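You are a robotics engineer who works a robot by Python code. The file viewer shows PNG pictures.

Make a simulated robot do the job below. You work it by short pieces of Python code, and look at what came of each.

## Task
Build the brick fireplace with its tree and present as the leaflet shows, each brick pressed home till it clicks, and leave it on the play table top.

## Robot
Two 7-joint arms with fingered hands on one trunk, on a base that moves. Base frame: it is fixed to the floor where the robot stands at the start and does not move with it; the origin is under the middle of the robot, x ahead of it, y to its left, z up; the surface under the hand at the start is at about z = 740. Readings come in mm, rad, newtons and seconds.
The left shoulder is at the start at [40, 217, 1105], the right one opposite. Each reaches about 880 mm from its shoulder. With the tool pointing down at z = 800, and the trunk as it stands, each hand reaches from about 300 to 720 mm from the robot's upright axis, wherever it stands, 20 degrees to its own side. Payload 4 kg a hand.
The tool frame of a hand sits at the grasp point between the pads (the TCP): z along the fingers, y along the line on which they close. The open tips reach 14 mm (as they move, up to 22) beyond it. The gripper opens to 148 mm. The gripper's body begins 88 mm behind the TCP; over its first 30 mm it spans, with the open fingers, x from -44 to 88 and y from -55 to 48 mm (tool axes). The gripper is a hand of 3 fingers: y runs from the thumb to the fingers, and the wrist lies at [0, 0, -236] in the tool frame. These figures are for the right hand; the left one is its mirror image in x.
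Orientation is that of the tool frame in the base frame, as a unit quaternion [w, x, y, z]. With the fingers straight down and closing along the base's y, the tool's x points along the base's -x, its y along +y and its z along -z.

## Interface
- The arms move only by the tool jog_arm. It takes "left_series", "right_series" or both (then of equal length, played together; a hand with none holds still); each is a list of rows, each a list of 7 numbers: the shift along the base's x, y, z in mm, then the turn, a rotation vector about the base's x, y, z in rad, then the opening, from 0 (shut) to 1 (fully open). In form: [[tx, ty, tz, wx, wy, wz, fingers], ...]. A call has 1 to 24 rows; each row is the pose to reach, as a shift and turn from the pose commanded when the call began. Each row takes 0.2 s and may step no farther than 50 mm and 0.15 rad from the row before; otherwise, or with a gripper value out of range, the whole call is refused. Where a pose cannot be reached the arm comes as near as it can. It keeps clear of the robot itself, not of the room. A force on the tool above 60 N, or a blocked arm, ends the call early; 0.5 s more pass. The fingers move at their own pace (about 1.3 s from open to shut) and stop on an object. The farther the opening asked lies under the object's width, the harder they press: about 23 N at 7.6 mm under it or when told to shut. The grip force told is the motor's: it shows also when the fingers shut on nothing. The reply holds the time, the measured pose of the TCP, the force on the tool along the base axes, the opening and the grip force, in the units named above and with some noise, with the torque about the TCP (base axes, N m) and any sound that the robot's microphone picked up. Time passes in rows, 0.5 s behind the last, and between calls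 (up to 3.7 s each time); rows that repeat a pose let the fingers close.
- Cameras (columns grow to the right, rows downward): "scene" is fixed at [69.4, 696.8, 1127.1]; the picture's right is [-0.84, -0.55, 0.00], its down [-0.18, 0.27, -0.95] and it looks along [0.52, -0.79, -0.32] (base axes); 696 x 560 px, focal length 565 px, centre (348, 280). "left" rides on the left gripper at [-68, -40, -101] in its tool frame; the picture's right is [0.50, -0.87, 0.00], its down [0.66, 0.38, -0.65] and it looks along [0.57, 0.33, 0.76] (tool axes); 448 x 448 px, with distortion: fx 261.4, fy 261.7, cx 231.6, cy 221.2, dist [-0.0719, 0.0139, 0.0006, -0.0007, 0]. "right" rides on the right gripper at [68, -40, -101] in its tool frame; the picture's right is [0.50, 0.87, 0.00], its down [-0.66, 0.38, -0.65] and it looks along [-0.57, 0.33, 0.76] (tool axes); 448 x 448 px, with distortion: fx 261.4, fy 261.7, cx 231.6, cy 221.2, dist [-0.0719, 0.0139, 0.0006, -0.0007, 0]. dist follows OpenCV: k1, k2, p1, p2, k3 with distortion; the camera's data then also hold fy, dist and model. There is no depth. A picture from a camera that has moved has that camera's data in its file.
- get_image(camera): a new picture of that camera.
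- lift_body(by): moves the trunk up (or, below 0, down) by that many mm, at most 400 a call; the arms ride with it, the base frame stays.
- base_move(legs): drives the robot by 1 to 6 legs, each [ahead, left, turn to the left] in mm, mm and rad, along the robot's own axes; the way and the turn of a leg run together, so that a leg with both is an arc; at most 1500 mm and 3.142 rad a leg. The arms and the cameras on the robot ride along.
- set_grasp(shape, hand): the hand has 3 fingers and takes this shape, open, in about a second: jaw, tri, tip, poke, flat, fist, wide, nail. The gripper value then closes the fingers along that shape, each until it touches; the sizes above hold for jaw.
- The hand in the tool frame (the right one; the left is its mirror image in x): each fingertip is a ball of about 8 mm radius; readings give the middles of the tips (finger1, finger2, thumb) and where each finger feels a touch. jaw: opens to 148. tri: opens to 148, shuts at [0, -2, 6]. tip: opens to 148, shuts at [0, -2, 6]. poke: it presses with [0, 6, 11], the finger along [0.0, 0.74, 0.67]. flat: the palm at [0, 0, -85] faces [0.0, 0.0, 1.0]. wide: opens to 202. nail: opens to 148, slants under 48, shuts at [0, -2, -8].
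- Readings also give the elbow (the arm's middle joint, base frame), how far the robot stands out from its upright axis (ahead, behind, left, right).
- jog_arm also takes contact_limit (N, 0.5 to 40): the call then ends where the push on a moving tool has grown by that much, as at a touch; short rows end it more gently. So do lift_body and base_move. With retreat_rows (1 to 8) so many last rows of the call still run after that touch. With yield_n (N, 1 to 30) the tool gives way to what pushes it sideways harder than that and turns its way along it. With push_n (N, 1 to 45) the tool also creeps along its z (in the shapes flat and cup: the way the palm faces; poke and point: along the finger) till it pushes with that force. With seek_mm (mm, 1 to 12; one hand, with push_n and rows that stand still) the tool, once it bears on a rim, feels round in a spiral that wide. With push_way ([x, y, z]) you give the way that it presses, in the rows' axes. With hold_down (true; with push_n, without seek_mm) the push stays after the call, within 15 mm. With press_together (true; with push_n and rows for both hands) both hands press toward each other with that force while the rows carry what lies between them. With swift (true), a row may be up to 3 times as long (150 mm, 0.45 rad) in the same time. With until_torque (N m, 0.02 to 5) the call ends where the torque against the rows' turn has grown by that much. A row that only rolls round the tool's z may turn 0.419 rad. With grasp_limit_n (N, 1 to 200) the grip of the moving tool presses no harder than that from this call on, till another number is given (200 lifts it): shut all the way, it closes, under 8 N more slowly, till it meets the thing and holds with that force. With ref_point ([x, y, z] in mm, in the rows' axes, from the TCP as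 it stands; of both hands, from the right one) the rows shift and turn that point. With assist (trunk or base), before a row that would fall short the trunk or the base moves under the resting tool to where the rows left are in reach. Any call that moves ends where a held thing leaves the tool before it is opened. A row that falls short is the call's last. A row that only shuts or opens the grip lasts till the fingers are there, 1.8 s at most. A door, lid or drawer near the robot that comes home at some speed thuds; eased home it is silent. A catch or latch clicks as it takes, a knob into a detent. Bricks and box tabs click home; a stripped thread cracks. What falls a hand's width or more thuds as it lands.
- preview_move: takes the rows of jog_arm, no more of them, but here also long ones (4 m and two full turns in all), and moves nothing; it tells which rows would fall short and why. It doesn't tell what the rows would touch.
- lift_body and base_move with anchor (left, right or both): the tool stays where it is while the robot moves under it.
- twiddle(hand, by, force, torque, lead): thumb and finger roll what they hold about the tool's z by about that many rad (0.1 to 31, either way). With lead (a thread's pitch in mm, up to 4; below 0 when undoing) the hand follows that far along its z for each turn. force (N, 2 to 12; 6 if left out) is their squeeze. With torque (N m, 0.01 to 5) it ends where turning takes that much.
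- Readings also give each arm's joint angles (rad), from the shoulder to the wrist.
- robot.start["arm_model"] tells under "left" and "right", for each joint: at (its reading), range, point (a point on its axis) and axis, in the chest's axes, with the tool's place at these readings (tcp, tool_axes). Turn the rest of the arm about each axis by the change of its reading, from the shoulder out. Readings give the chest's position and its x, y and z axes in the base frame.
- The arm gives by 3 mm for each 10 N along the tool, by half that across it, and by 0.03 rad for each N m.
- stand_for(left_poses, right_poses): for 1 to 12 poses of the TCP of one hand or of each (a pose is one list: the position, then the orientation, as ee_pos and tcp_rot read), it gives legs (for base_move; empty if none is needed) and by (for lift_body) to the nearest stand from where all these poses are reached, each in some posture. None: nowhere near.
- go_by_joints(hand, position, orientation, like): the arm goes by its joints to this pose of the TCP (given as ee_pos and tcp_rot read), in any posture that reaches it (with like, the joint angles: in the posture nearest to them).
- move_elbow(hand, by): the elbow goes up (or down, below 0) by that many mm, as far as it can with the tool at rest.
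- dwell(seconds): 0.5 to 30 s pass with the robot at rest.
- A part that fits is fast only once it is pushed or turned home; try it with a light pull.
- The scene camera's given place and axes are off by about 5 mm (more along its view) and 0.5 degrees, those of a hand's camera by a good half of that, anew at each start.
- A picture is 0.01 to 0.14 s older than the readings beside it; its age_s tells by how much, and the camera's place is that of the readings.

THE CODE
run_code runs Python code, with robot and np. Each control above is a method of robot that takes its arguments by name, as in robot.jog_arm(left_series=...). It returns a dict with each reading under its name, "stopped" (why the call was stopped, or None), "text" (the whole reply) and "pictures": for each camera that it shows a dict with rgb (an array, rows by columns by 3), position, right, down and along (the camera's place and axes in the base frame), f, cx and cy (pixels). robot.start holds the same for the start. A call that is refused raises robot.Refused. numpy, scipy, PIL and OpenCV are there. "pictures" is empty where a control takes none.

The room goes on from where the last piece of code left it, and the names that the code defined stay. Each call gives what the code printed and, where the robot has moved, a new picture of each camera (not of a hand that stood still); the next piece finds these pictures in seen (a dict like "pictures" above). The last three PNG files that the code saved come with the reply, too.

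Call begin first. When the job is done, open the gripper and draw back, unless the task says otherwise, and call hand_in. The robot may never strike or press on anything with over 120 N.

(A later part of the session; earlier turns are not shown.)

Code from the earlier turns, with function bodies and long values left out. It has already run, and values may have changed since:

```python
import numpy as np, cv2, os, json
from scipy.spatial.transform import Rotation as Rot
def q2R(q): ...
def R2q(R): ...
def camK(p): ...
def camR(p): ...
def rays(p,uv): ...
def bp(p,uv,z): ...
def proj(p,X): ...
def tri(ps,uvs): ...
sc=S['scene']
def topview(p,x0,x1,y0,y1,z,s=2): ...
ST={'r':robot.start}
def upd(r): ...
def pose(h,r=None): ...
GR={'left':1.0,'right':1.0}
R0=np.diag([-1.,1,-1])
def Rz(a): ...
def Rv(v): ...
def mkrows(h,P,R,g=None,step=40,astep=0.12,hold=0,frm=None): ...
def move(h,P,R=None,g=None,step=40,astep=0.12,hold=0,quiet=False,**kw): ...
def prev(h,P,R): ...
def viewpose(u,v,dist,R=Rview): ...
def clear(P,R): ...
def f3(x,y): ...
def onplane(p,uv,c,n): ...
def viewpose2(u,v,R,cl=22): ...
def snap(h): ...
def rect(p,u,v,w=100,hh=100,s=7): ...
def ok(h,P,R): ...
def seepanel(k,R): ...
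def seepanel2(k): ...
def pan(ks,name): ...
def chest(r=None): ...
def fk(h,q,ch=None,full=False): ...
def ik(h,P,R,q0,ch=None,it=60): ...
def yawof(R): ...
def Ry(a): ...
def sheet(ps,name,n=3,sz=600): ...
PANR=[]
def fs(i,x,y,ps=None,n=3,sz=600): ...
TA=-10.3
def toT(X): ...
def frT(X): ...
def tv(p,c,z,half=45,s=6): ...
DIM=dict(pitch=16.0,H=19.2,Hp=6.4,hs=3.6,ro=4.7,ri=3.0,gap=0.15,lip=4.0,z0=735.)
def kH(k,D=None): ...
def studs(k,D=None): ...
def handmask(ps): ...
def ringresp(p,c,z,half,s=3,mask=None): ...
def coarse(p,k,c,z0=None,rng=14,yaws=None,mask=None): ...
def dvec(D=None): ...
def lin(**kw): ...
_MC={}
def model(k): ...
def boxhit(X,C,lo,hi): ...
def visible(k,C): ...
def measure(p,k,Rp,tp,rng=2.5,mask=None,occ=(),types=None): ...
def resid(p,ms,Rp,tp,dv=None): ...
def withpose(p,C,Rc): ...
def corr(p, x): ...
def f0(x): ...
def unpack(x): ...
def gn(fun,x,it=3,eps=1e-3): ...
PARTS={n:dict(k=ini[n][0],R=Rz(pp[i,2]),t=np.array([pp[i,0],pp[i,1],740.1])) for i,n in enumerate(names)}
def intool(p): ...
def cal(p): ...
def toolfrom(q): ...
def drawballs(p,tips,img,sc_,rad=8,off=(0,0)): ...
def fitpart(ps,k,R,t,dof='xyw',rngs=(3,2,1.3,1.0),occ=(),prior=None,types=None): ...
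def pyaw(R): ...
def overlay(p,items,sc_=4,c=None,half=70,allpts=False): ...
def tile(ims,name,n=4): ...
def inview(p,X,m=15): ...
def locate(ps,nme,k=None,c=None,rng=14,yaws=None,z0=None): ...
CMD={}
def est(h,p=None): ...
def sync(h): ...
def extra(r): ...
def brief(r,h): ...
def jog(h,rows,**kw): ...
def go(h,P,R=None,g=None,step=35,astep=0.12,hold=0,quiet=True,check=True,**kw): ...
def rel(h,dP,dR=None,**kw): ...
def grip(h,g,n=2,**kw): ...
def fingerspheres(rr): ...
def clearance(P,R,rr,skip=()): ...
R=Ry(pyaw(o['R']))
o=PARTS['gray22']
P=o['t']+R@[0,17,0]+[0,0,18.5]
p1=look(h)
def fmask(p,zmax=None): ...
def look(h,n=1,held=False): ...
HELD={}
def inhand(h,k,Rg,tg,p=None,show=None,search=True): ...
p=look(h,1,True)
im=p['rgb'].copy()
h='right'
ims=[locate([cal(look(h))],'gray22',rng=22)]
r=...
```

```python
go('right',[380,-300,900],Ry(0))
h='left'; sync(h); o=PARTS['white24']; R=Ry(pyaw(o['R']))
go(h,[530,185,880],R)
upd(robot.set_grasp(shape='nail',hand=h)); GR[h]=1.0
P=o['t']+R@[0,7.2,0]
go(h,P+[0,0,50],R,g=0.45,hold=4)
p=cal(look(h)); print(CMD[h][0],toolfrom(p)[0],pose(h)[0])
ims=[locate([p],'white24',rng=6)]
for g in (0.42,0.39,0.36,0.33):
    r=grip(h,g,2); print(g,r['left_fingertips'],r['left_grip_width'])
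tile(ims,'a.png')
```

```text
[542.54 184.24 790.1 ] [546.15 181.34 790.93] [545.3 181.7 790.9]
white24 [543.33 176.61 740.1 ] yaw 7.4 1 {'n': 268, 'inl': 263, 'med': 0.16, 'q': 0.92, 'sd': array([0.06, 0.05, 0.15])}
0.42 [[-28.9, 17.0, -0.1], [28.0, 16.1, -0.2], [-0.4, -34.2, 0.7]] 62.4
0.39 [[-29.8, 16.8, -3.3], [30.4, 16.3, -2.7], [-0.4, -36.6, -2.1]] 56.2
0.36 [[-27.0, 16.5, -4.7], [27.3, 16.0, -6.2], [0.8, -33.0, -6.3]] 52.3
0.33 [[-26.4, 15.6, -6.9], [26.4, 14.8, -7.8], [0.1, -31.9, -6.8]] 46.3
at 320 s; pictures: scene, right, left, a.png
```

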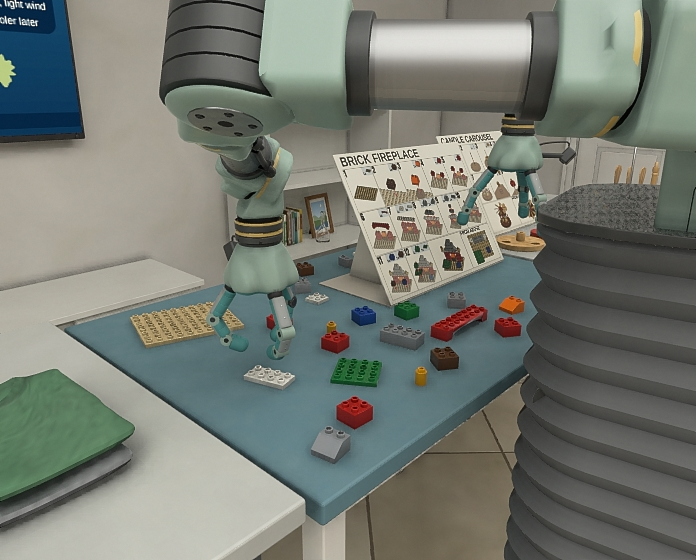

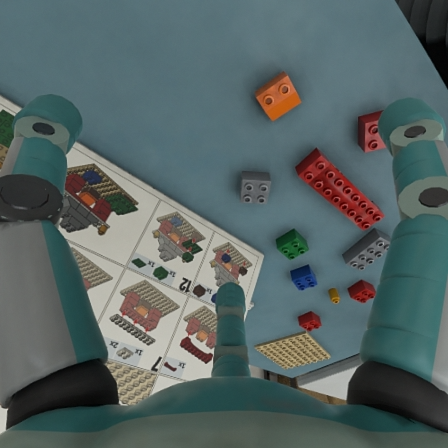

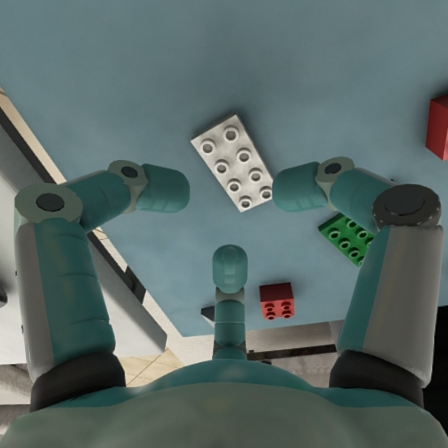

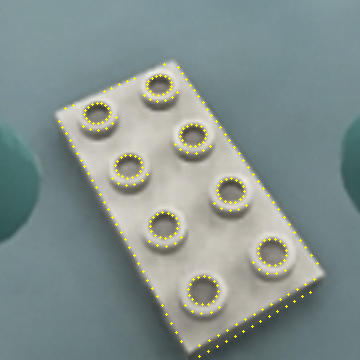

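```python
h='left'
def aim(h,p):
    """take the tool pose that belongs to this picture as the commanded one, so that moves are relative to what it shows"""
    P,R=toolfrom(p); Rc=CMD[h][1]; CMD[h]=(P,Rv(0.7*Rot.from_matrix(R@Rc.T).as_rotvec())@Rc)
grip(h,0.38,3)
p=cal(look(h)); locate([p],'white24',rng=6); aim(h,p)
o=PARTS['white24']; R=Ry(pyaw(o['R'])); P=o['t']+R@[0,7.2,0]
go(h,P+[0,0,8],R,step=10,hold=2,contact_limit=4,quiet=False)
ims=[]
def crop(p,half=100,sz=600): return cv2.resize(p['rgb'][210-half:210+half,231-half:231+half][::-1,::-1],(sz,sz),interpolation=cv2.INTER_CUBIC)
ims.append(crop(look(h)))
grip(h,0.33,3)
r=rel(h,[0,0,-10],step=1,contact_limit=2.5,quiet=False); ims.append(crop(look(h)))
r=grip(h,0,5,grasp_limit_n=7); brief(r,h); print(r['left_fingertips'])
ims.append(inhand(h,'p24',R0.copy(),np.array([0,-7.2,0.])))
rel(h,[0,0,20],step=5,hold=3,quiet=False)
ims.append(inhand(h,*HELD[h]))
r=grip(h,0,4,grasp_limit_n=15); brief(r,h); print(r['left_fingertips'])
ims.append(inhand(h,*HELD[h]))
tile(ims,'a.png',3)
```

```text
white24 [543.63 177.24 740.1 ] yaw 7.3 1 {'n': 266, 'inl': 258, 'med': 0.12, 'q': 0.91, 'sd': array([0.06, 0.05, 0.15])}
l t=323 P [541.  185.4 748.2] yaw 7.6 [-0.11 -0.01] F [-0.16, -0.07, -0.14] w 54.0 gf 0.1 []
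l t=327 P [539.  186.  741.3] yaw 7.5 [-0.11 -0.01] F [-1.0, -0.1, -0.3] w 49.1 gf 0.1 ["stopped in row 10 (left hand): the force on the tool changed by as much as was asked; the commanded pose now lies on the row's line, as far along as the tool got"]
l t=329 P [539.8 186.2 741.8] yaw 7.6 [-0.22 -0.13] F [0.11, 0.54, 1.3] w 33.0 gf 0.1 ['left_touch: [[-10.0, 2.4, -0.9], -, [0.2, -28.7, -4.4]]']
[[-10.6, 9.0, -7.1], [17.3, 9.4, -7.8], [-0.1, -33.7, -7.1]]
in hand p24 t [-1.67 -6.26  1.34] yaw 0.1 tilt [-1.33  0.59] {'n': 253, 'inl': 74, 'med': 0.28, 'q': 0.22, 'sd': array([0.32, 0.21, 0.54, 0.92, 0.61, 0.33])}
l t=330 P [539.1 186.4 761.4] yaw 7.6 [-0.11 -0.01] F [-0.03, -0.49, -0.1] w 29.9 gf 7.2 ['left_touch: [[-1.5, 0.5, -1.5], [7.7, 1.2, -4.6], [4.5, -30.9, 1.7]]']
in hand p24 t [-3.54 -6.23  1.92] yaw 1.8 tilt [2.24 0.49] {'n': 224, 'inl': 50, 'med': 0.28, 'q': 0.15, 'sd': array([0.53, 0.28, 0.76, 1.42, 0.78, 0.39])}
l t=331 P [539.  186.3 761.3] yaw 7.6 [-0.11 -0.01] F [-0.02, -0.22, -0.06] w 29.7 gf 15.0 ['left_touch: [[1.5, 1.9, -5.0], [6.8, 2.9, -6.6], [3.0, -31.1, 1.9]]']
[[-2.7, 5.9, -10.3], [10.8, 6.1, -11.6], [-0.2, -34.5, -6.5]]
in hand p24 t [-0.02 -6.49  2.91] yaw 3.8 tilt [4.87 4.48] {'n': 230, 'inl': 46, 'med': 0.39, 'q': 0.15, 'sd': array([0.43, 0.26, 0.71, 1.54, 0.88, 0.49])}
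at 331 s; pictures: scene, left, a.png
```

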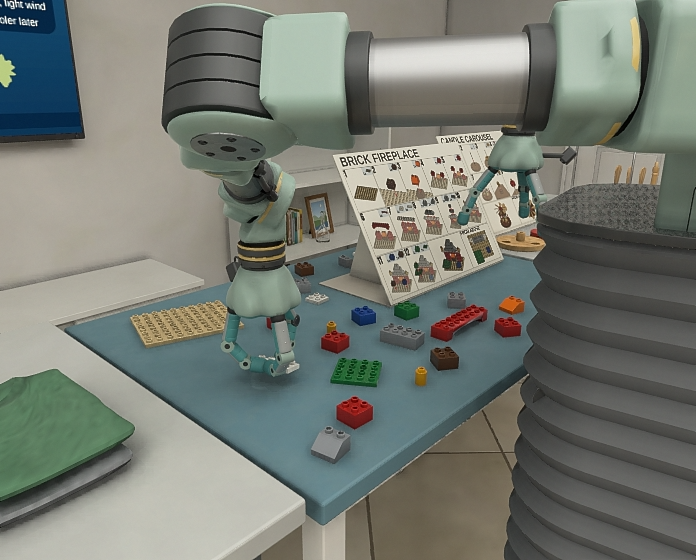

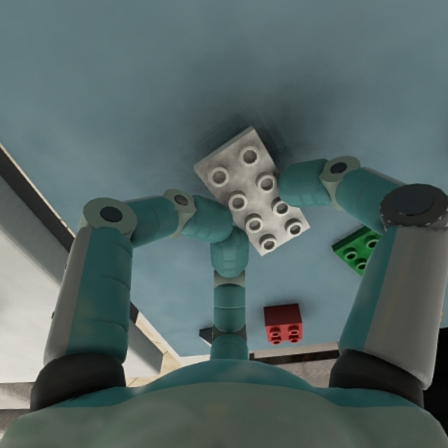

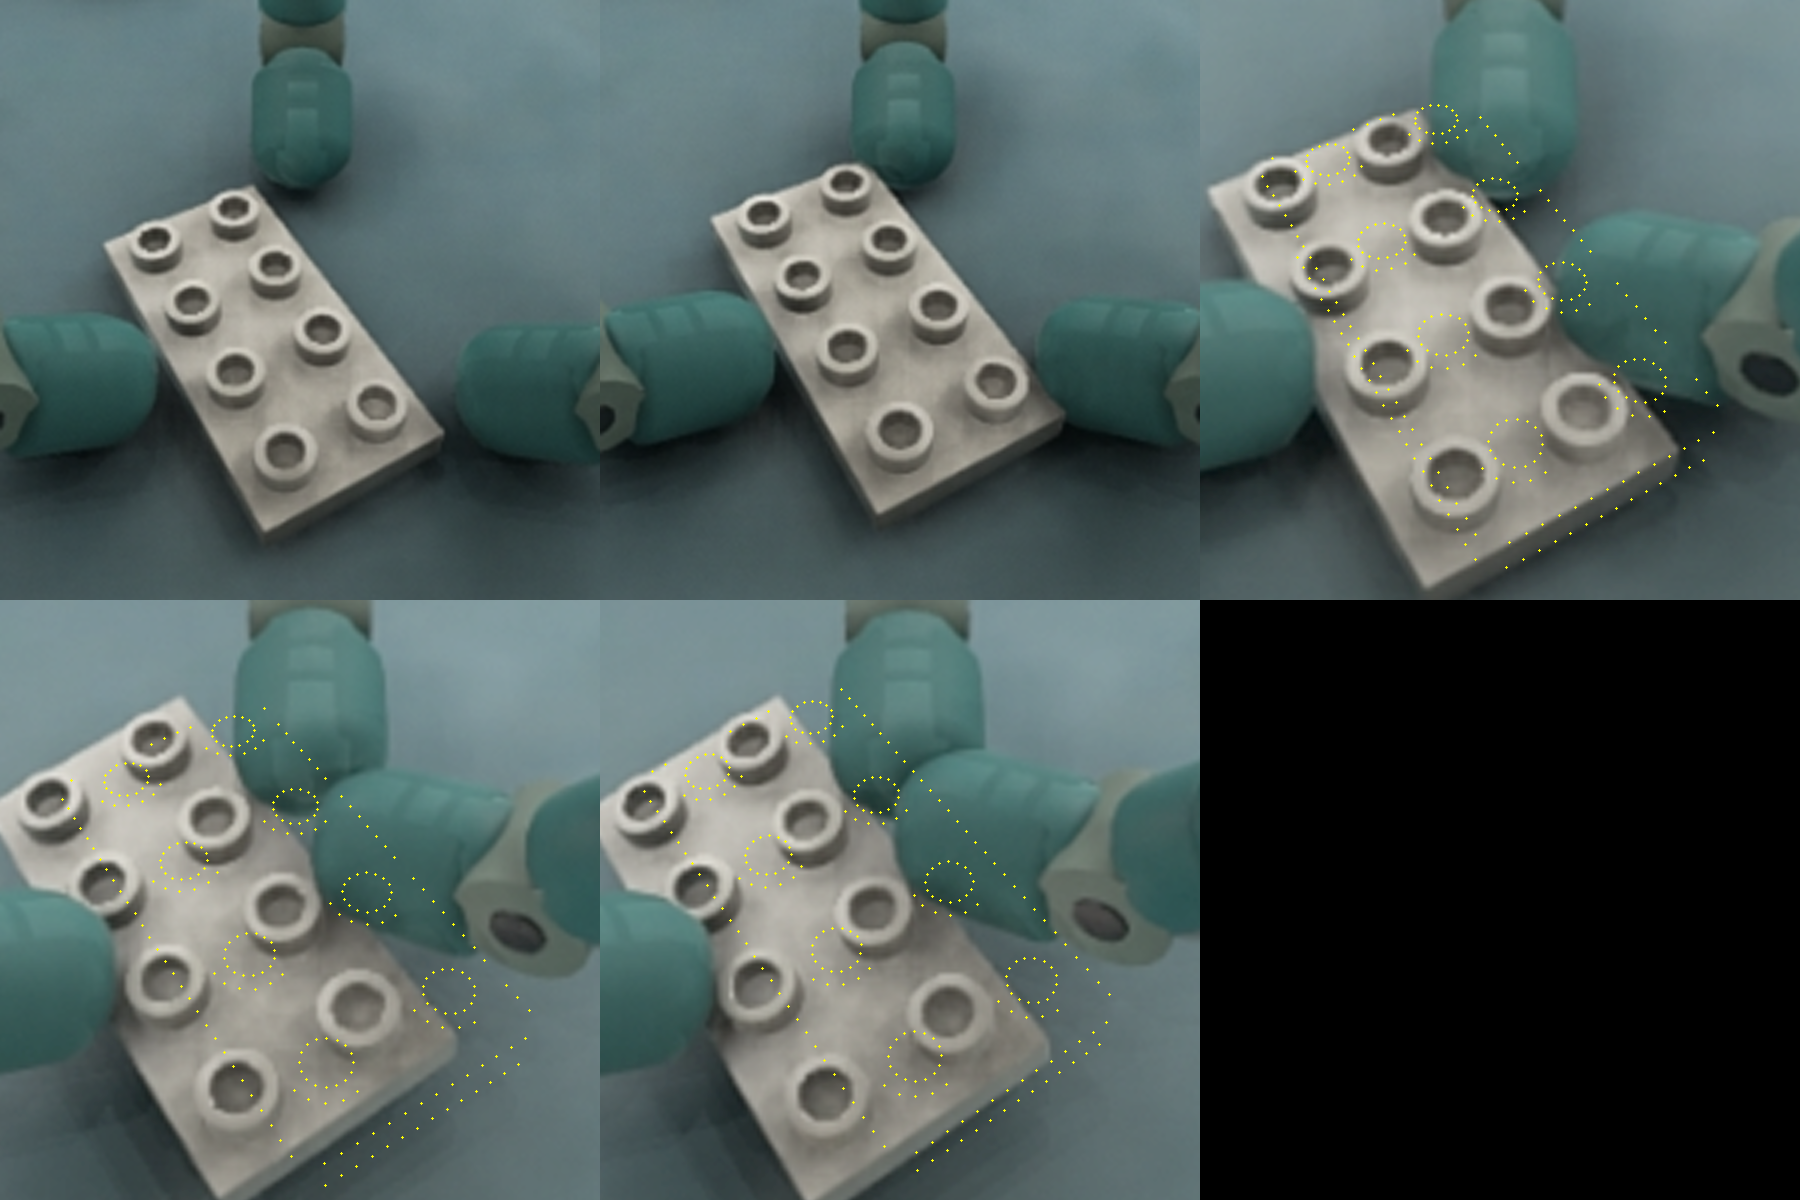

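```python
h='left'
ims=[inhand(h,'p24',Rv([np.radians(-8),0,0])@R0,np.array([0,-15.,0.]))]
print(ST['r']['left_fingertips'])
r=rel(h,[0,0,-12],step=5); r=rel(h,[0,0,-12],step=1,contact_limit=2.5,quiet=False)
grip(h,0.45,4); rel(h,[0,0,45],step=10,hold=3)
upd(robot.set_grasp(shape='jaw',hand=h)); GR[h]=1.0
rel(h,[0,0,0],hold=3)
p=cal(look(h)); ims.append(cv2.resize(locate([p],'white24',rng=16),(600,600)))
def campose(p,nms,prior=(1.5,0.15),rngs=(3,2,1.3,1.0),occ=None):
    """correct the camera pose so that the known parts fit"""
    x=np.zeros(6)
    for rng in rngs:
        q=corr(p,x); mss=[]
        for n in nms:
            o=PARTS[n]; m=measure(q,o['k'],o['R'],o['t'],rng,occ=[] if occ is None else occ(n))
            if m is not None and len(m['idx'])>5: mss.append((o,m))
        f=lambda y: np.concatenate([resid(corr(p,y),m,o['R'],o['t']) for o,m in mss])
        w0=np.concatenate([m['w'] for o,m in mss]); r0=f(x); J=np.array([(f(x+1e-3*e)-r0)/1e-3 for e in np.eye(6)]).T
        pw=1/np.array([prior[0]]*3+[prior[1]]*3)**2; y=np.zeros(6)
        for it in range(6):
            r=r0+J@y; w=w0/(1+(r/(0.35*rng))**2)/0.8**2
            y=y-np.linalg.solve(J.T@(J*w[:,None])+np.diag(pw),J.T@(w*r)+pw*(x+y))
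        x=x+y; r=r0+J@y
    return corr(p,x),dict(x=x,n=sum(m['ntot'] for o,m in mss),inl=int((np.abs(r)<0.5).sum()),med=round(float(np.median(np.abs(r))),2))
go(h,[500,150,810],Ry(10),hold=3)
for d_ in [(0,0,0),(0,0,0),(1,0,0),(1,0,0),(-2,0,0),(0,1,0),(0,1,0),(0,-2,0),(0,0,-10),(0,0,-5),(0,0,15),(20,0,0),(-20,0,0),(0,20,0),(0,-20,0),(0,0,40),(0,0,-40)]:
    rel(h,d_,hold=3,step=10); p=cal(look(h)); q,info=campose(p,['green44','white24','red2']); P,R=toolfrom(q)
    print(d_,'vis-cmd',P-CMD[h][0],np.degrees(Rot.from_matrix(R@CMD[h][1].T).as_rotvec()),'cam-vis',toolfrom(p)[0]-P,'tcp-vis',pose(h)[0]-P,info['med'])
tile(ims,'a.png')
```

```text
in hand p24 t [  0.72 -14.95   3.53] yaw 1.8 tilt [11.87  2.52] {'n': 241, 'inl': 231, 'med': 0.13, 'q': 0.88, 'sd': array([0.18, 0.08, 0.25, 0.49, 0.3 , 0.15])}
[[-2.7, 5.9, -10.3], [10.8, 6.1, -11.6], [-0.2, -34.5, -6.5]]
l t=332 P [539.7 186.9 748.1] yaw 7.5 [-0.11 -0.01] F [0.0, 0.2, 0.1] w 29.1 gf 14.9 ['left_touch: [[2.4, 1.6, -4.4], [6.6, 2.8, -5.9], [2.8, -30.6, 1.9]]']
l t=334 P [540.1 187.  747.4] yaw 7.6 [-0.22 -0.13] F [0.2, 0.2, 1.1] w 29.1 gf 15.4 ['left_touch: [[1.4, 1.0, -4.3], [5.3, 1.2, -4.9], [2.5, -32.3, 1.6]]', "stopped in row 5 (left hand): the force on the tool changed by as much as was asked; the commanded pose now lies on the row's line, as far along as the tool got"]
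white24 [540.99 171.51 740.1 ] yaw 8.2 1 {'n': 269, 'inl': 258, 'med': 0.2, 'q': 0.91, 'sd': array([0.06, 0.05, 0.16])}
(0, 0, 0) vis-cmd [ 0.84 -3.04  1.5 ] [-0.08  0.09 -0.43] cam-vis [-0.07  0.24  1.25] tcp-vis [-0.14 -0.16 -0.6 ] 0.13
(0, 0, 0) vis-cmd [ 0.84 -3.    1.47] [-0.09  0.1  -0.43] cam-vis [-0.08  0.3   1.18] tcp-vis [-0.14 -0.2  -0.57] 0.13
(1, 0, 0) vis-cmd [-0.15 -3.04  1.48] [-0.09  0.1  -0.43] cam-vis [-0.08  0.25  1.17] tcp-vis [-0.15 -0.16 -0.58] 0.13
(1, 0, 0) vis-cmd [ 0.35 -1.77  0.77] [-0.12  0.11 -0.43] cam-vis [ 0.18  0.32 -1.14] tcp-vis [-0.05  0.17 -0.27] 0.12
(-2, 0, 0) vis-cmd [ 0.56 -2.72  1.27] [-0.08  0.09 -0.43] cam-vis [ 0.19 -0.34 -0.59] tcp-vis [-0.66  1.62  0.13] 0.13
(0, 1, 0) vis-cmd [-0.19 -2.76  0.57] [-0.11  0.11 -0.44] cam-vis [-0.23  1.11 -0.77] tcp-vis [-2.01  0.26 -0.87] 0.13
(0, 1, 0) vis-cmd [ 0.82 -1.65  1.01] [-0.11  0.11 -0.43] cam-vis [0.28 0.38 0.18] tcp-vis [-0.32  0.55 -1.31] 0.13
(0, -2, 0) vis-cmd [ 0.91 -1.89  1.57] [-0.04  0.08 -0.44] cam-vis [ 0.01 -0.13 -0.58] tcp-vis [-1.11 -0.51 -1.17] 0.13
(0, 0, -10) vis-cmd [-0.45 -2.22  1.11] [-0.08  0.12 -0.46] cam-vis [-0.44 -0.18 -0.72] tcp-vis [-0.25 -0.78 -0.71] 0.14
(0, 0, -5) vis-cmd [ 0.6  -1.92  1.3 ] [-0.04  0.1  -0.42] cam-vis [-0.34  0.34  0.93] tcp-vis [ 0.4   0.42 -0.7 ] 0.14
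(0, 0, 15) vis-cmd [ 0.11 -1.92  1.08] [-0.1   0.1  -0.42] cam-vis [-0.54  0.35  1.03] tcp-vis [-1.51 -0.78  0.32] 0.12
(20, 0, 0) vis-cmd [-0.27 -2.77  0.7 ] [-0.1   0.11 -0.45] cam-vis [ 0.73 -1.54 -0.5 ] tcp-vis [-1.23 -0.63 -0.5 ] 0.14
(-20, 0, 0) vis-cmd [ 0.73 -2.44  0.11] [-0.07  0.06 -0.43] cam-vis [-0.44  0.08  1.2 ] tcp-vis [-1.03  0.44  0.49] 0.13
(0, 20, 0) vis-cmd [ 1.22 -1.45  1.02] [-0.1   0.13 -0.45] cam-vis [-0.29 -0.36 -0.17] tcp-vis [ 0.08  0.75 -0.32] 0.13
(0, -20, 0) vis-cmd [ 0.05 -1.91  1.13] [-0.09  0.13 -0.42] cam-vis [-1.36 -0.52 -0.14] tcp-vis [ 0.55 -0.39 -0.93] 0.13
(0, 0, 40) vis-cmd [ 1.39 -2.89  0.62] [-0.18  0.11 -0.4 ] cam-vis [-0.62  0.54  0.11] tcp-vis [-0.19 -0.11 -0.32] 0.11
(0, 0, -40) vis-cmd [ 1.56 -3.24 -0.27] [-0.1   0.12 -0.42] cam-vis [ 0.22 -0.47  0.66] tcp-vis [ 0.34  0.04 -0.53] 0.13
at 359 s; pictures: scene, left, a.png
```

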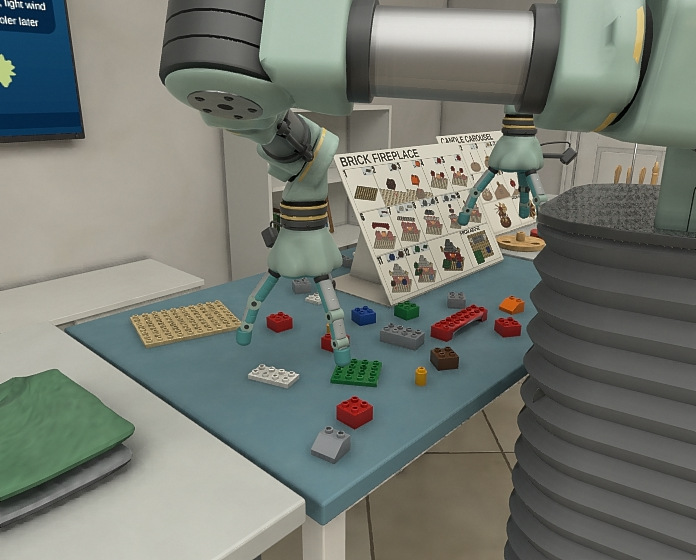

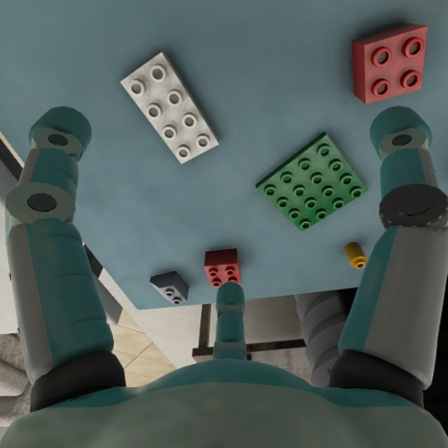

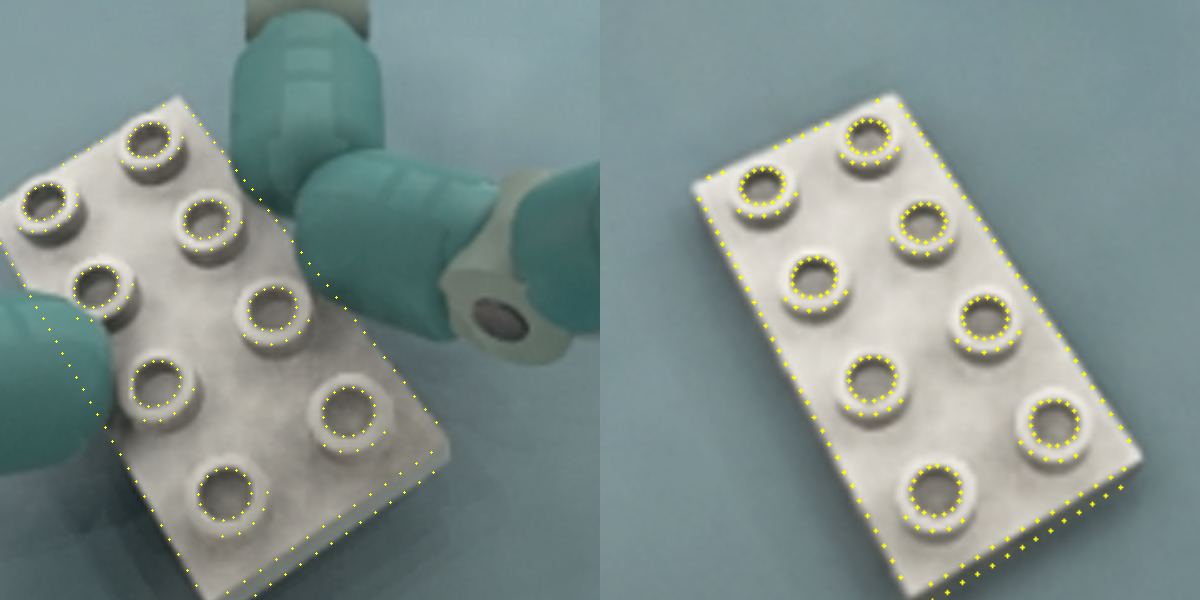

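```python
h='left'
def aim(h,p,w=0.6):
    P,R=toolfrom(p); Pc,Rc=CMD[h]; CMD[h]=(Pc+w*(P-Pc),Rv(0.7*Rot.from_matrix(R@Rc.T).as_rotvec())@Rc)
sync(h)
o=PARTS['white24']; R=Ry(pyaw(o['R'])); P=o['t']+R@[0,7.2,0]
go(h,P+[0,0,50],R,g=0.40,hold=4)
p=cal(look(h)); locate([p],'white24',rng=6); aim(h,p)
o=PARTS['white24']; R=Ry(pyaw(o['R'])); P=o['t']+R@[0,7.2,0]
go(h,P+[0,0,21],R,step=10,contact_limit=4)
r=rel(h,[0,0,-10],step=1,contact_limit=2.5,quiet=False); ims=[crop(look(h))]
for g in (0.3,0.25,0.21):
    r=grip(h,g,3,grasp_limit_n=200); brief(r,h); print(r['left_fingertips'])
ims.append(inhand(h,'p24',R0.copy(),np.array([0,-7.2,15.])))
rel(h,[0,0,15],step=4,hold=3,quiet=False)
ims.append(inhand(h,*HELD[h])); print(ST['r']['left_fingertips'])
tile(ims,'a.png',3)
```

```text
white24 [540.55 169.96 740.1 ] yaw 8.3 1 {'n': 268, 'inl': 267, 'med': 0.09, 'q': 0.94, 'sd': array([0.05, 0.05, 0.14])}
l t=365 P [540.3 178.5 756.4] yaw 8.4 [-0.01  0.11] F [0.7, -0.6, -0.2] w 58.8 gf 0.0 ["stopped in row 9 (left hand): the force on the tool changed by as much as was asked; the commanded pose now lies on the row's line, as far along as the tool got"]
l t=366 P [540.3 178.5 756.7] yaw 8.4 [-0.01  0.11] F [-0.07, 0.01, 0.26] w 45.0 gf 0.0 []
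[[-25.2, 14.7, 6.9], [26.1, 14.7, 6.3], [0.6, -30.5, 6.1]]
l t=367 P [538.4 179.5 758.1] yaw 8.4 [-0.11 -0.12] F [-0.25, 0.58, 2.94] w 36.0 gf 1.1 ['left_touch: [-, -, [0.0, -23.4, 12.0]]']
[[-19.7, 11.9, 5.6], [20.3, 12.1, 4.1], [0.1, -23.5, 4.3]]
l t=368 P [539.6 180.6 758.9] yaw 8.4 [-0.23 -0.02] F [0.1, 1.0, 3.55] w 33.1 gf 18.6 ['left_touch: [[-4.6, 5.7, 7.1], [4.0, 5.9, 5.9], [2.6, -25.5, 11.4]]', 'stopped in row 1 (left hand): the held thing left the tool; the commanded pose is now the measured one']
[[-6.8, 10.6, 0.2], [6.2, 10.4, -1.2], [0.6, -24.1, 4.9]]
in hand p24 t [  0.17 -10.06  15.63] yaw 0.2 tilt [ 8.13 -0.07] {'n': 218, 'inl': 203, 'med': 0.12, 'q': 0.86, 'sd': array([0.21, 0.12, 0.35, 0.58, 0.35, 0.16])}
l t=369 P [539.5 180.  764.9] yaw 8.4 [-0.11 -0.01] F [0.4, -0.4, 0.6] w 32.1 gf 0.0 ['left_touch: [[-21.5, 7.0, 15.1], -, -]', 'stopped in row 4 (left hand): the held thing left the tool; the commanded pose is now the measured one']
in hand p24 t [ -2.19 -12.82  13.28] yaw 4.7 tilt [5.72 1.34] {'n': 217, 'inl': 60, 'med': 0.34, 'q': 0.21, 'sd': array([0.32, 0.22, 0.65, 1.36, 0.86, 0.35])}
[[-21.0, 10.8, 4.3], [20.4, 11.5, 4.5], [0.1, -23.0, 6.0]]
at 369 s; pictures: scene, left, a.png
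```

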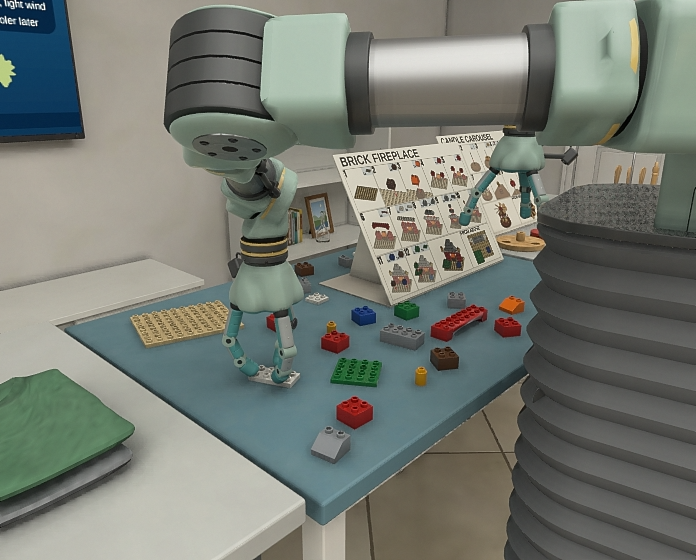

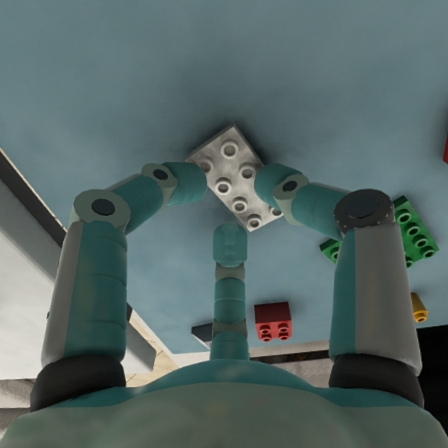

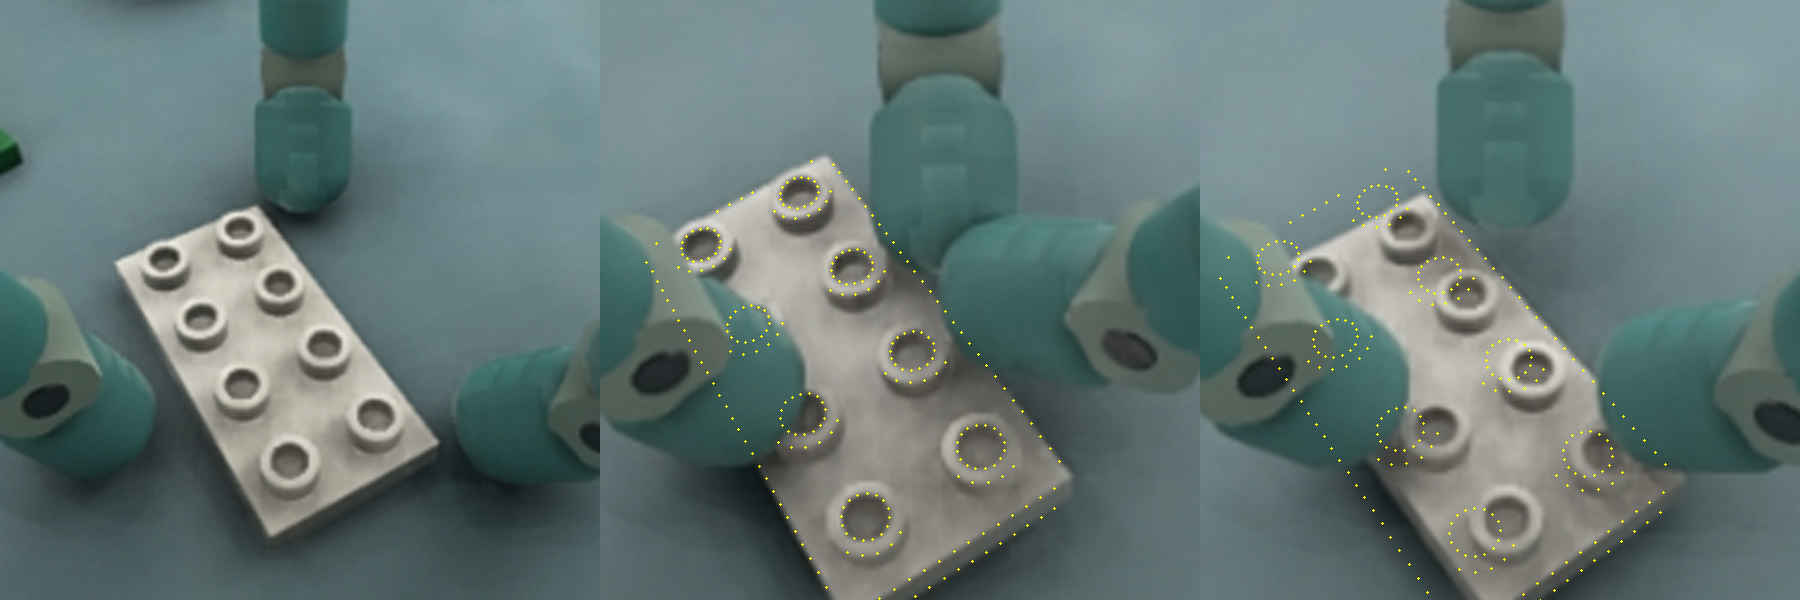

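```python
h='left'
grip(h,0.4,3); rel(h,[0,0,50],step=10,hold=2)
upd(robot.set_grasp(shape='nail',hand=h)); GR[h]=1.0
rel(h,[0,0,0],hold=3)
p=cal(look(h)); locate([p],'white24',rng=16); aim(h,p)
o=PARTS['white24']; R=Ry(pyaw(o['R'])+90); P=o['t']+R@[0,-13,0]
print(P,clearance(P+[0,0,15],R,33,['white24']))
go(h,P+[0,0,75],R,g=0.31); go(h,P+[0,0,40],R,hold=3)
p=cal(look(h)); locate([p],'white24',rng=6); aim(h,p)
o=PARTS['white24']; R=Ry(pyaw(o['R'])+90); P=o['t']+R@[0,-13,0]
go(h,P+[0,0,7],R,step=10,contact_limit=4)
r=rel(h,[0,0,-10],step=1,contact_limit=2.5,quiet=False); ims=[crop(look(h))]
rel(h,[0,0,1.5],hold=2)
r=grip(h,0,6,grasp_limit_n=7); brief(r,h); print(r['left_fingertips'])
ims.append(inhand(h,'p24',Rz(90)@R0,np.array([0,13,2.])))
rel(h,[0,0,15],step=4,hold=3,quiet=False)
ims.append(inhand(h,*HELD[h])); print(ST['r']['left_fingertips'])
r=grip(h,0,4,grasp_limit_n=15); brief(r,h); print(r['left_fingertips'])
ims.append(inhand(h,*HELD[h]))
tile(ims,'a.png',2)
```

```text
white24 [539.1  172.33 740.1 ] yaw 13.9 1 {'n': 269, 'inl': 252, 'med': 0.22, 'q': 0.9, 'sd': array([0.07, 0.06, 0.18])}
[551.72 175.46 740.1 ] (55.3, 'green44')
white24 [539.   171.82 740.1 ] yaw 13.9 1 {'n': 244, 'inl': 235, 'med': 0.11, 'q': 0.89, 'sd': array([0.06, 0.05, 0.17])}
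l t=383 P [553.  173.6 740.4] yaw 104.1 [0.23 0.11] F [-1.3, -0.6, 0.8] w 47.5 gf 0.0 ['left_touch: [-, [24.3, 11.2, 0.5], -]', "stopped in row 10 (left hand): the force on the tool changed by as much as was asked; the commanded pose now lies on the row's line, as far along as the tool got"]
l t=386 P [552.1 173.2 741. ] yaw 104.3 [0.23 0.11] F [0.2, 0.11, 0.78] w 33.8 gf 6.6 ['left_touch: [[-15.5, 13.1, -1.8], [14.8, 12.5, -1.5], [-0.6, -19.5, -3.4]]']
[[-23.6, 12.4, -7.5], [20.2, 10.9, -8.2], [0.2, -23.9, -8.7]]
in hand p24 t [-0.69 13.21  1.63] yaw -90.1 tilt [0.24 0.3 ] {'n': 242, 'inl': 230, 'med': 0.11, 'q': 0.88, 'sd': array([0.23, 0.18, 0.31, 0.32, 0.36, 0.22])}
l t=387 P [550.5 173.6 755.3] yaw 104.1 [0.14 0.18] F [0.0, -0.15, 0.34] w 33.0 gf 7.5 ['left_touch: [[-15.9, 13.3, -1.0], [15.0, 11.7, -0.8], [-1.7, -19.1, -2.5]]']
in hand p24 t [-0.61 13.35  1.74] yaw -90.1 tilt [1.93 0.39] {'n': 233, 'inl': 220, 'med': 0.1, 'q': 0.88, 'sd': array([0.24, 0.19, 0.32, 0.34, 0.38, 0.23])}
[[-23.6, 12.4, -7.5], [20.2, 10.9, -8.2], [0.2, -23.9, -8.7]]
l t=388 P [550.5 173.6 755.2] yaw 104.1 [0.14 0.18] F [0.0, -0.21, -0.04] w 33.1 gf 14.5 ['left_touch: [[-17.1, 13.3, -0.8], [15.4, 13.0, -1.1], [-0.2, -17.4, -2.5]]']
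[[-23.6, 12.4, -7.5], [20.3, 11.5, -7.6], [0.6, -23.4, -8.3]]
in hand p24 t [-0.86 13.72  1.63] yaw -91.6 tilt [2.23 0.22] {'n': 234, 'inl': 220, 'med': 0.12, 'q': 0.88, 'sd': array([0.24, 0.19, 0.32, 0.34, 0.38, 0.23])}
at 388 s; pictures: scene, left, a.png
```

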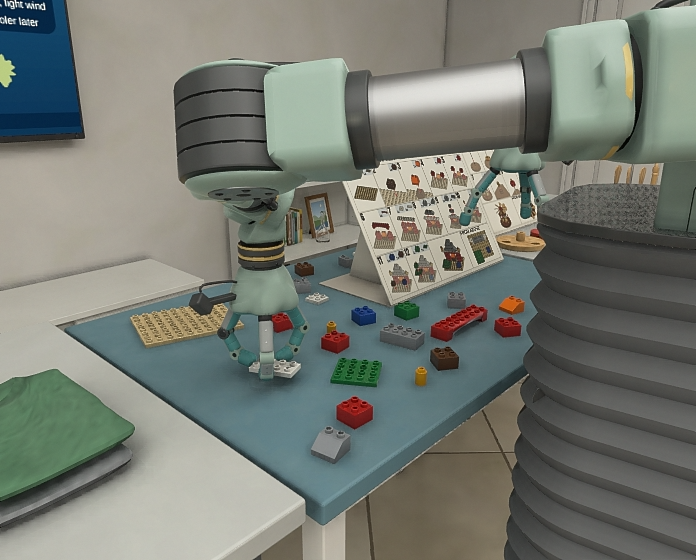

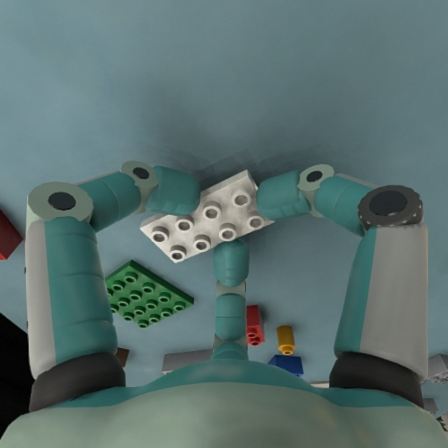

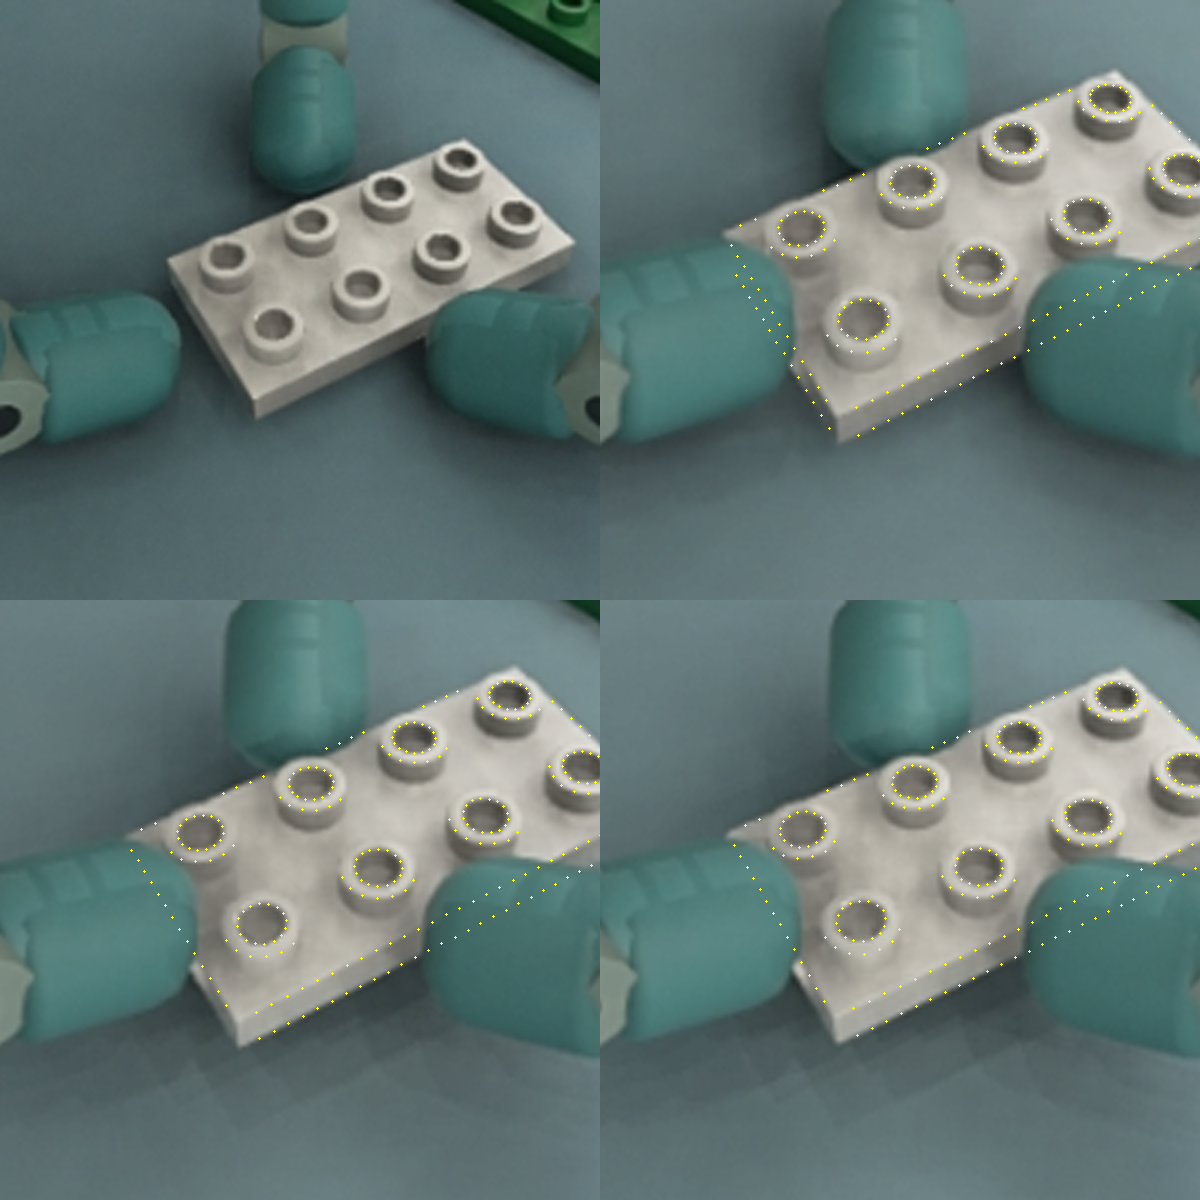

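```python
SHAPE={'left':'nail','right':'jaw'}
def shape(h,s):
    if SHAPE[h]!=s:
        upd(robot.set_grasp(shape=s,hand=h)); SHAPE[h]=s; GR[h]=1.0
def T2(x,y,z=740.1): return frT([x,y,z])
def toolfor(h,Rp,tp):
    k,Rh,th=HELD[h]; R=Rp@Rh.T; return tp-R@th,R
def turn_to(h,yw,P=None,g=None):
    """turn about the vertical to the unwrapped yaw yw (deg), moving to P"""
    y0=YAW[h]+((yawof(CMD[h][1])-YAW[h]+180)%360-180); P0_=CMD[h][0].copy(); P=P0_ if P is None else np.array(P,float)
    n=int(np.ceil(abs(yw-y0)/120-1e-6)) or 1
    for i in range(1,n+1):
        go(h,P0_+(P-P0_)*i/n,Ry(y0+(yw-y0)*i/n),g=g,astep=0.14); YAW[h]=y0+(yw-y0)*i/n
YAW={'left':104.,'right':0.}
def put(h,nme,tp,yw,zs=40,gopen=None):
    """yw: unwrapped yaw of the tool; the part is set level on the table"""
    k,Rh,th=HELD[h]; Rp=Rz(pyaw(Ry(yw)@Rh)); P,R=toolfor(h,Rp,np.array(tp,float))
    z=max(CMD[h][0][2],P[2]+zs+20); go(h,[*CMD[h][0][:2],z]); turn_to(h,yw,[P[0],P[1],z])
    go(h,P+[0,0,5],R,step=12,contact_limit=5)
    r=rel(h,[0,0,-9],step=1,contact_limit=2.5)
    w=r[h+'_grip_width']; grip(h,gopen or (w+12)/148,4); 
    PARTS[nme]=dict(k=k,R=Rp,t=np.array(tp,float)); HELD.pop(h)
    rel(h,[0,0,50],step=12,hold=3)
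    p=cal(look(h)); return locate([p],nme,rng=7,yaws=pyaw(Rp)+np.arange(-9,10,1.5))
for n,o in PARTS.items(): print(n,toT(o['t'])[:2],round(pyaw(o['R'])-TA))
rel('left',[0,0,50],step=15)
tile([put('left','white24',T2(428,338),90+TA)],'a.png')
```

```text
green44 [426.86 175.68] 34
white24 [499.59 265.42] 24
red3 [350.65 262.27] 88
gray24 [448.43  47.17] 11
brown [355.53  65.08] 57
blue [549.84  26.13] 71
red1 [631.86 145.95] 84
green [512.1  -46.17] 83
red2 [509.91 135.55] 98
y1 [346.65 133.81] 10
y2 [547.82 106.52] 10
slope1 [325.17 328.39] -170
arch [414.62 -66.79] 91
red4 [ 346.52 -104.13] 57
orange [ 391.61 -201.26] 166
gray22 [ 478.14 -151.49] 36
white22 [681.39  12.49] 96
grayb [743.82  -3.27] 60
l t=390 P [550.7 174.2 805.5] yaw 104.2 [0.07 0.09] F [0.5, 0.4, -0.6] w 32.4 gf 15.0 ['left_touch: [[-15.6, 14.0, -1.8], [15.5, 12.8, 0.0], [1.9, -18.4, -2.2]]']
l t=390 P [550.7 174.2 805.5] yaw 104.2 [0.07 0.09] F [-0.13, -0.14, -0.48] w 32.4 gf 14.7 ['left_touch: [[-16.5, 13.6, -0.9], [15.7, 12.7, 0.2], [0.7, -17.7, -1.8]]']
l t=391 P [494.7 253.7 807.1] yaw 79.9 [-0.19 -0.31] F [-0.3, -0.9, -1.7] w 32.0 gf 14.8 ['left_touch: [[-15.3, 13.8, -0.9], [14.3, 13.1, 0.4], [1.4, -17.4, -1.8]]']
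l t=394 P [493.7 251.  746.7] yaw 79.6 [-0.22 -2.42] F [0.6, 0.1, -0.3] w 32.0 gf 14.8 ['left_touch: [[-15.5, 13.5, -1.6], [14.8, 13.4, 0.5], [2.4, -18.6, -2.2]]']
l t=396 P [495.9 252.  743.4] yaw 79.4 [-0.22 -2.42] F [-0.2, 0.5, -0.9] w 32.6 gf 15.2 ['left_touch: [[-16.7, 13.9, -1.4], [15.3, 13.4, 0.0], [1.8, -18.7, -2.0]]', "stopped in row 7 (left hand): the force on the tool changed by as much as was asked; the commanded pose now lies on the row's line, as far along as the tool got"]
white24 [480.28 255.4  740.1 ] yaw -11.2 1 {'n': 233, 'inl': 222, 'med': 0.08, 'q': 0.88, 'sd': array([0.07, 0.06, 0.19])}
at 400 s; pictures: scene, left, a.png
```

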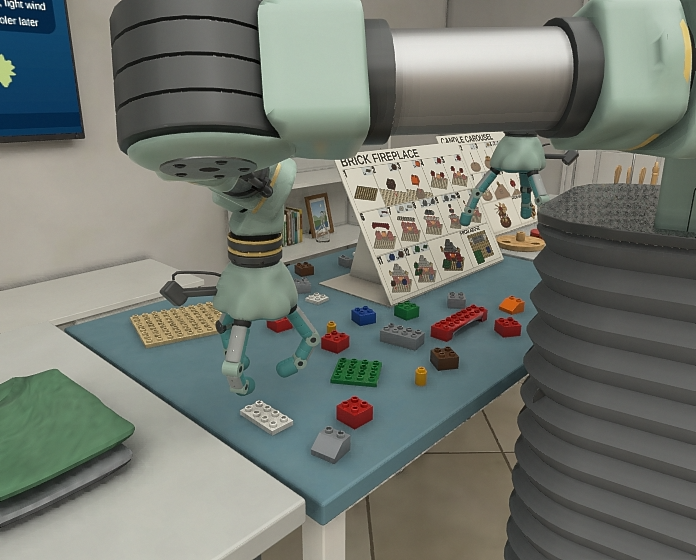

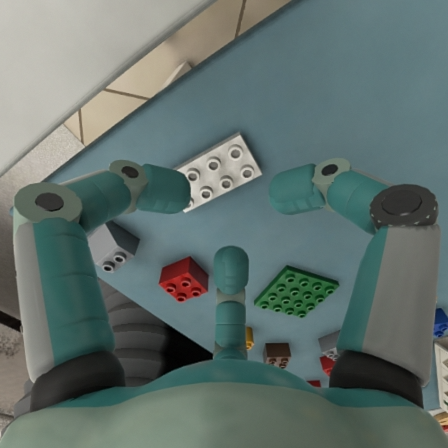

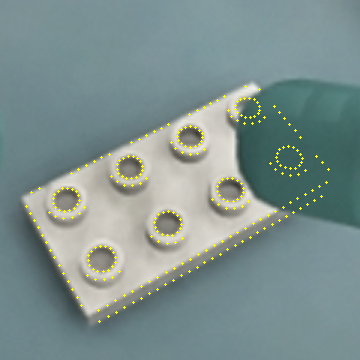

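```python
def extra(r):
    keys=set(robot.start.keys())
    return [l for l in r['text'].split('\n') if l.split(':')[0] not in keys and 'mean force' not in l and 'joints allow' not in l and '_touch' not in l and l.strip()]
rel('left',[0,0,120]); shape('left','jaw')
turn_to('left',170,[400,200,950])
turn_to('right',0,[380,-200,950])
r=upd(robot.lift_body(by=r['trunk travel left (down, up)'][1]*0+ST['r']['trunk travel left (down, up)'][1]-20))
print(r['stands out'],r['left_elbow'],r['right_elbow'],r['left_ee_pos'],r['chest position'])
for h in ('left','right'): sync(h)
go('left',[360,150,1230],quiet=False); go('right',[360,-150,1230],quiet=False)
r=ST['r'];print(r['stands out'],r['left_elbow'],r['right_elbow'],r['left_joint angles'],r['right_joint angles'])
print(tri([sc,PANR[0]],[(265,109),fs(0,372,20)]) )
rr=rays(sc,[(266,109)])[0]; tt=(1815-toT(sc['position'])[0])/toT(rr)[0]; print('shelf top',toT(sc['position']+rr*tt))
```

```text
[476.0, 275.0, 531.0, 542.0] [297.5, 470.2, 1370.9] [304.9, -464.7, 1297.5] [401.1, 199.6, 1140.2] [21.1, -4.2, 1314.3]
l t=412 P [ 357.6  149.3 1230.5] yaw 170.2 [ 0.45 -0.15] F [-0.6, -0.4, 1.4] w 147.3 gf 0.0 []
r t=413 P [ 360.5 -147.  1230.4] yaw -0.1 [-0.   -0.34] F [0.4, 0.1, 0.3] w 147.0 gf 0.0 []
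[445.0, 275.0, 490.0, 479.0] [317.8, 429.5, 1429.5] [354.9, -402.5, 1362.2] [1.946, 0.698, -1.435, 2.257, -1.824, 2.066, 2.302] [1.676, 0.597, -1.086, 2.244, -2.155, 2.51, 2.323]
[ 1639.97 -1055.74  1123.61]
shelf top [1815.   -790.6  1046.15]
at 413 s; pictures: scene, right, left
```

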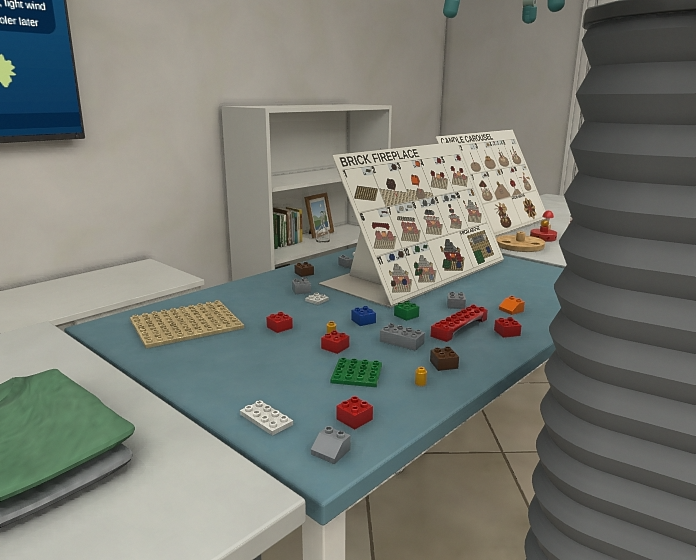

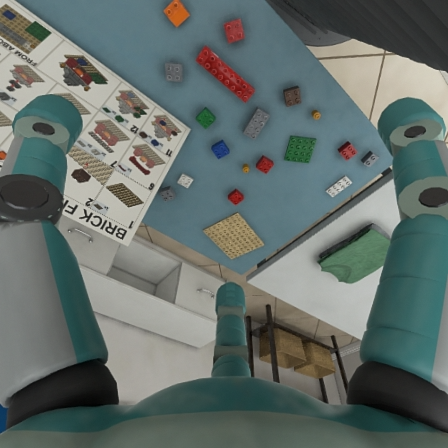

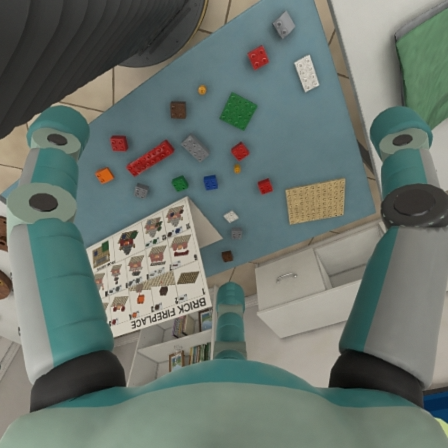

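```python
def basepose():
    x,y,a=ST['r']['robot x, y, heading']; t=toT([x,y,0]); return t[0],t[1],np.degrees(a)-TA
def drive(xT=None,yT=None,hd=None,**kw):
    x,y,a=basepose(); legs=[]
    if xT is not None:
        v=Rz(-a)@[xT-x,yT-y,0]; n=int(np.ceil(np.linalg.norm(v)/1400))
        legs+=[[float(v[0]/n),float(v[1]/n),0.0]]*n
    if hd is not None: legs.append([0.0,0.0,float(np.radians((hd-a+180)%360-180))])
    r=upd(robot.base_move(legs=legs,**kw)); 
    x2,y2,a2=basepose(); print('base at T %.0f %.0f %.1f'%(x2,y2,a2),r['stopped'],extra(r))
    for h in YAW: YAW[h]+=(a2-a+180)%360-180
    for h in ('left','right'): sync(h)
    return r
drive(-130,0,0)
drive(-130,-1300)
turn_to('right',YAW['right']-25)
sheet([look('left'),look('right')],'a.png',2,800)
```

```text
base at T -134 -2 -0.3 None []
base at T -131 -1296 -0.1 None []
at 425 s; pictures: scene, right, left, a.png
```

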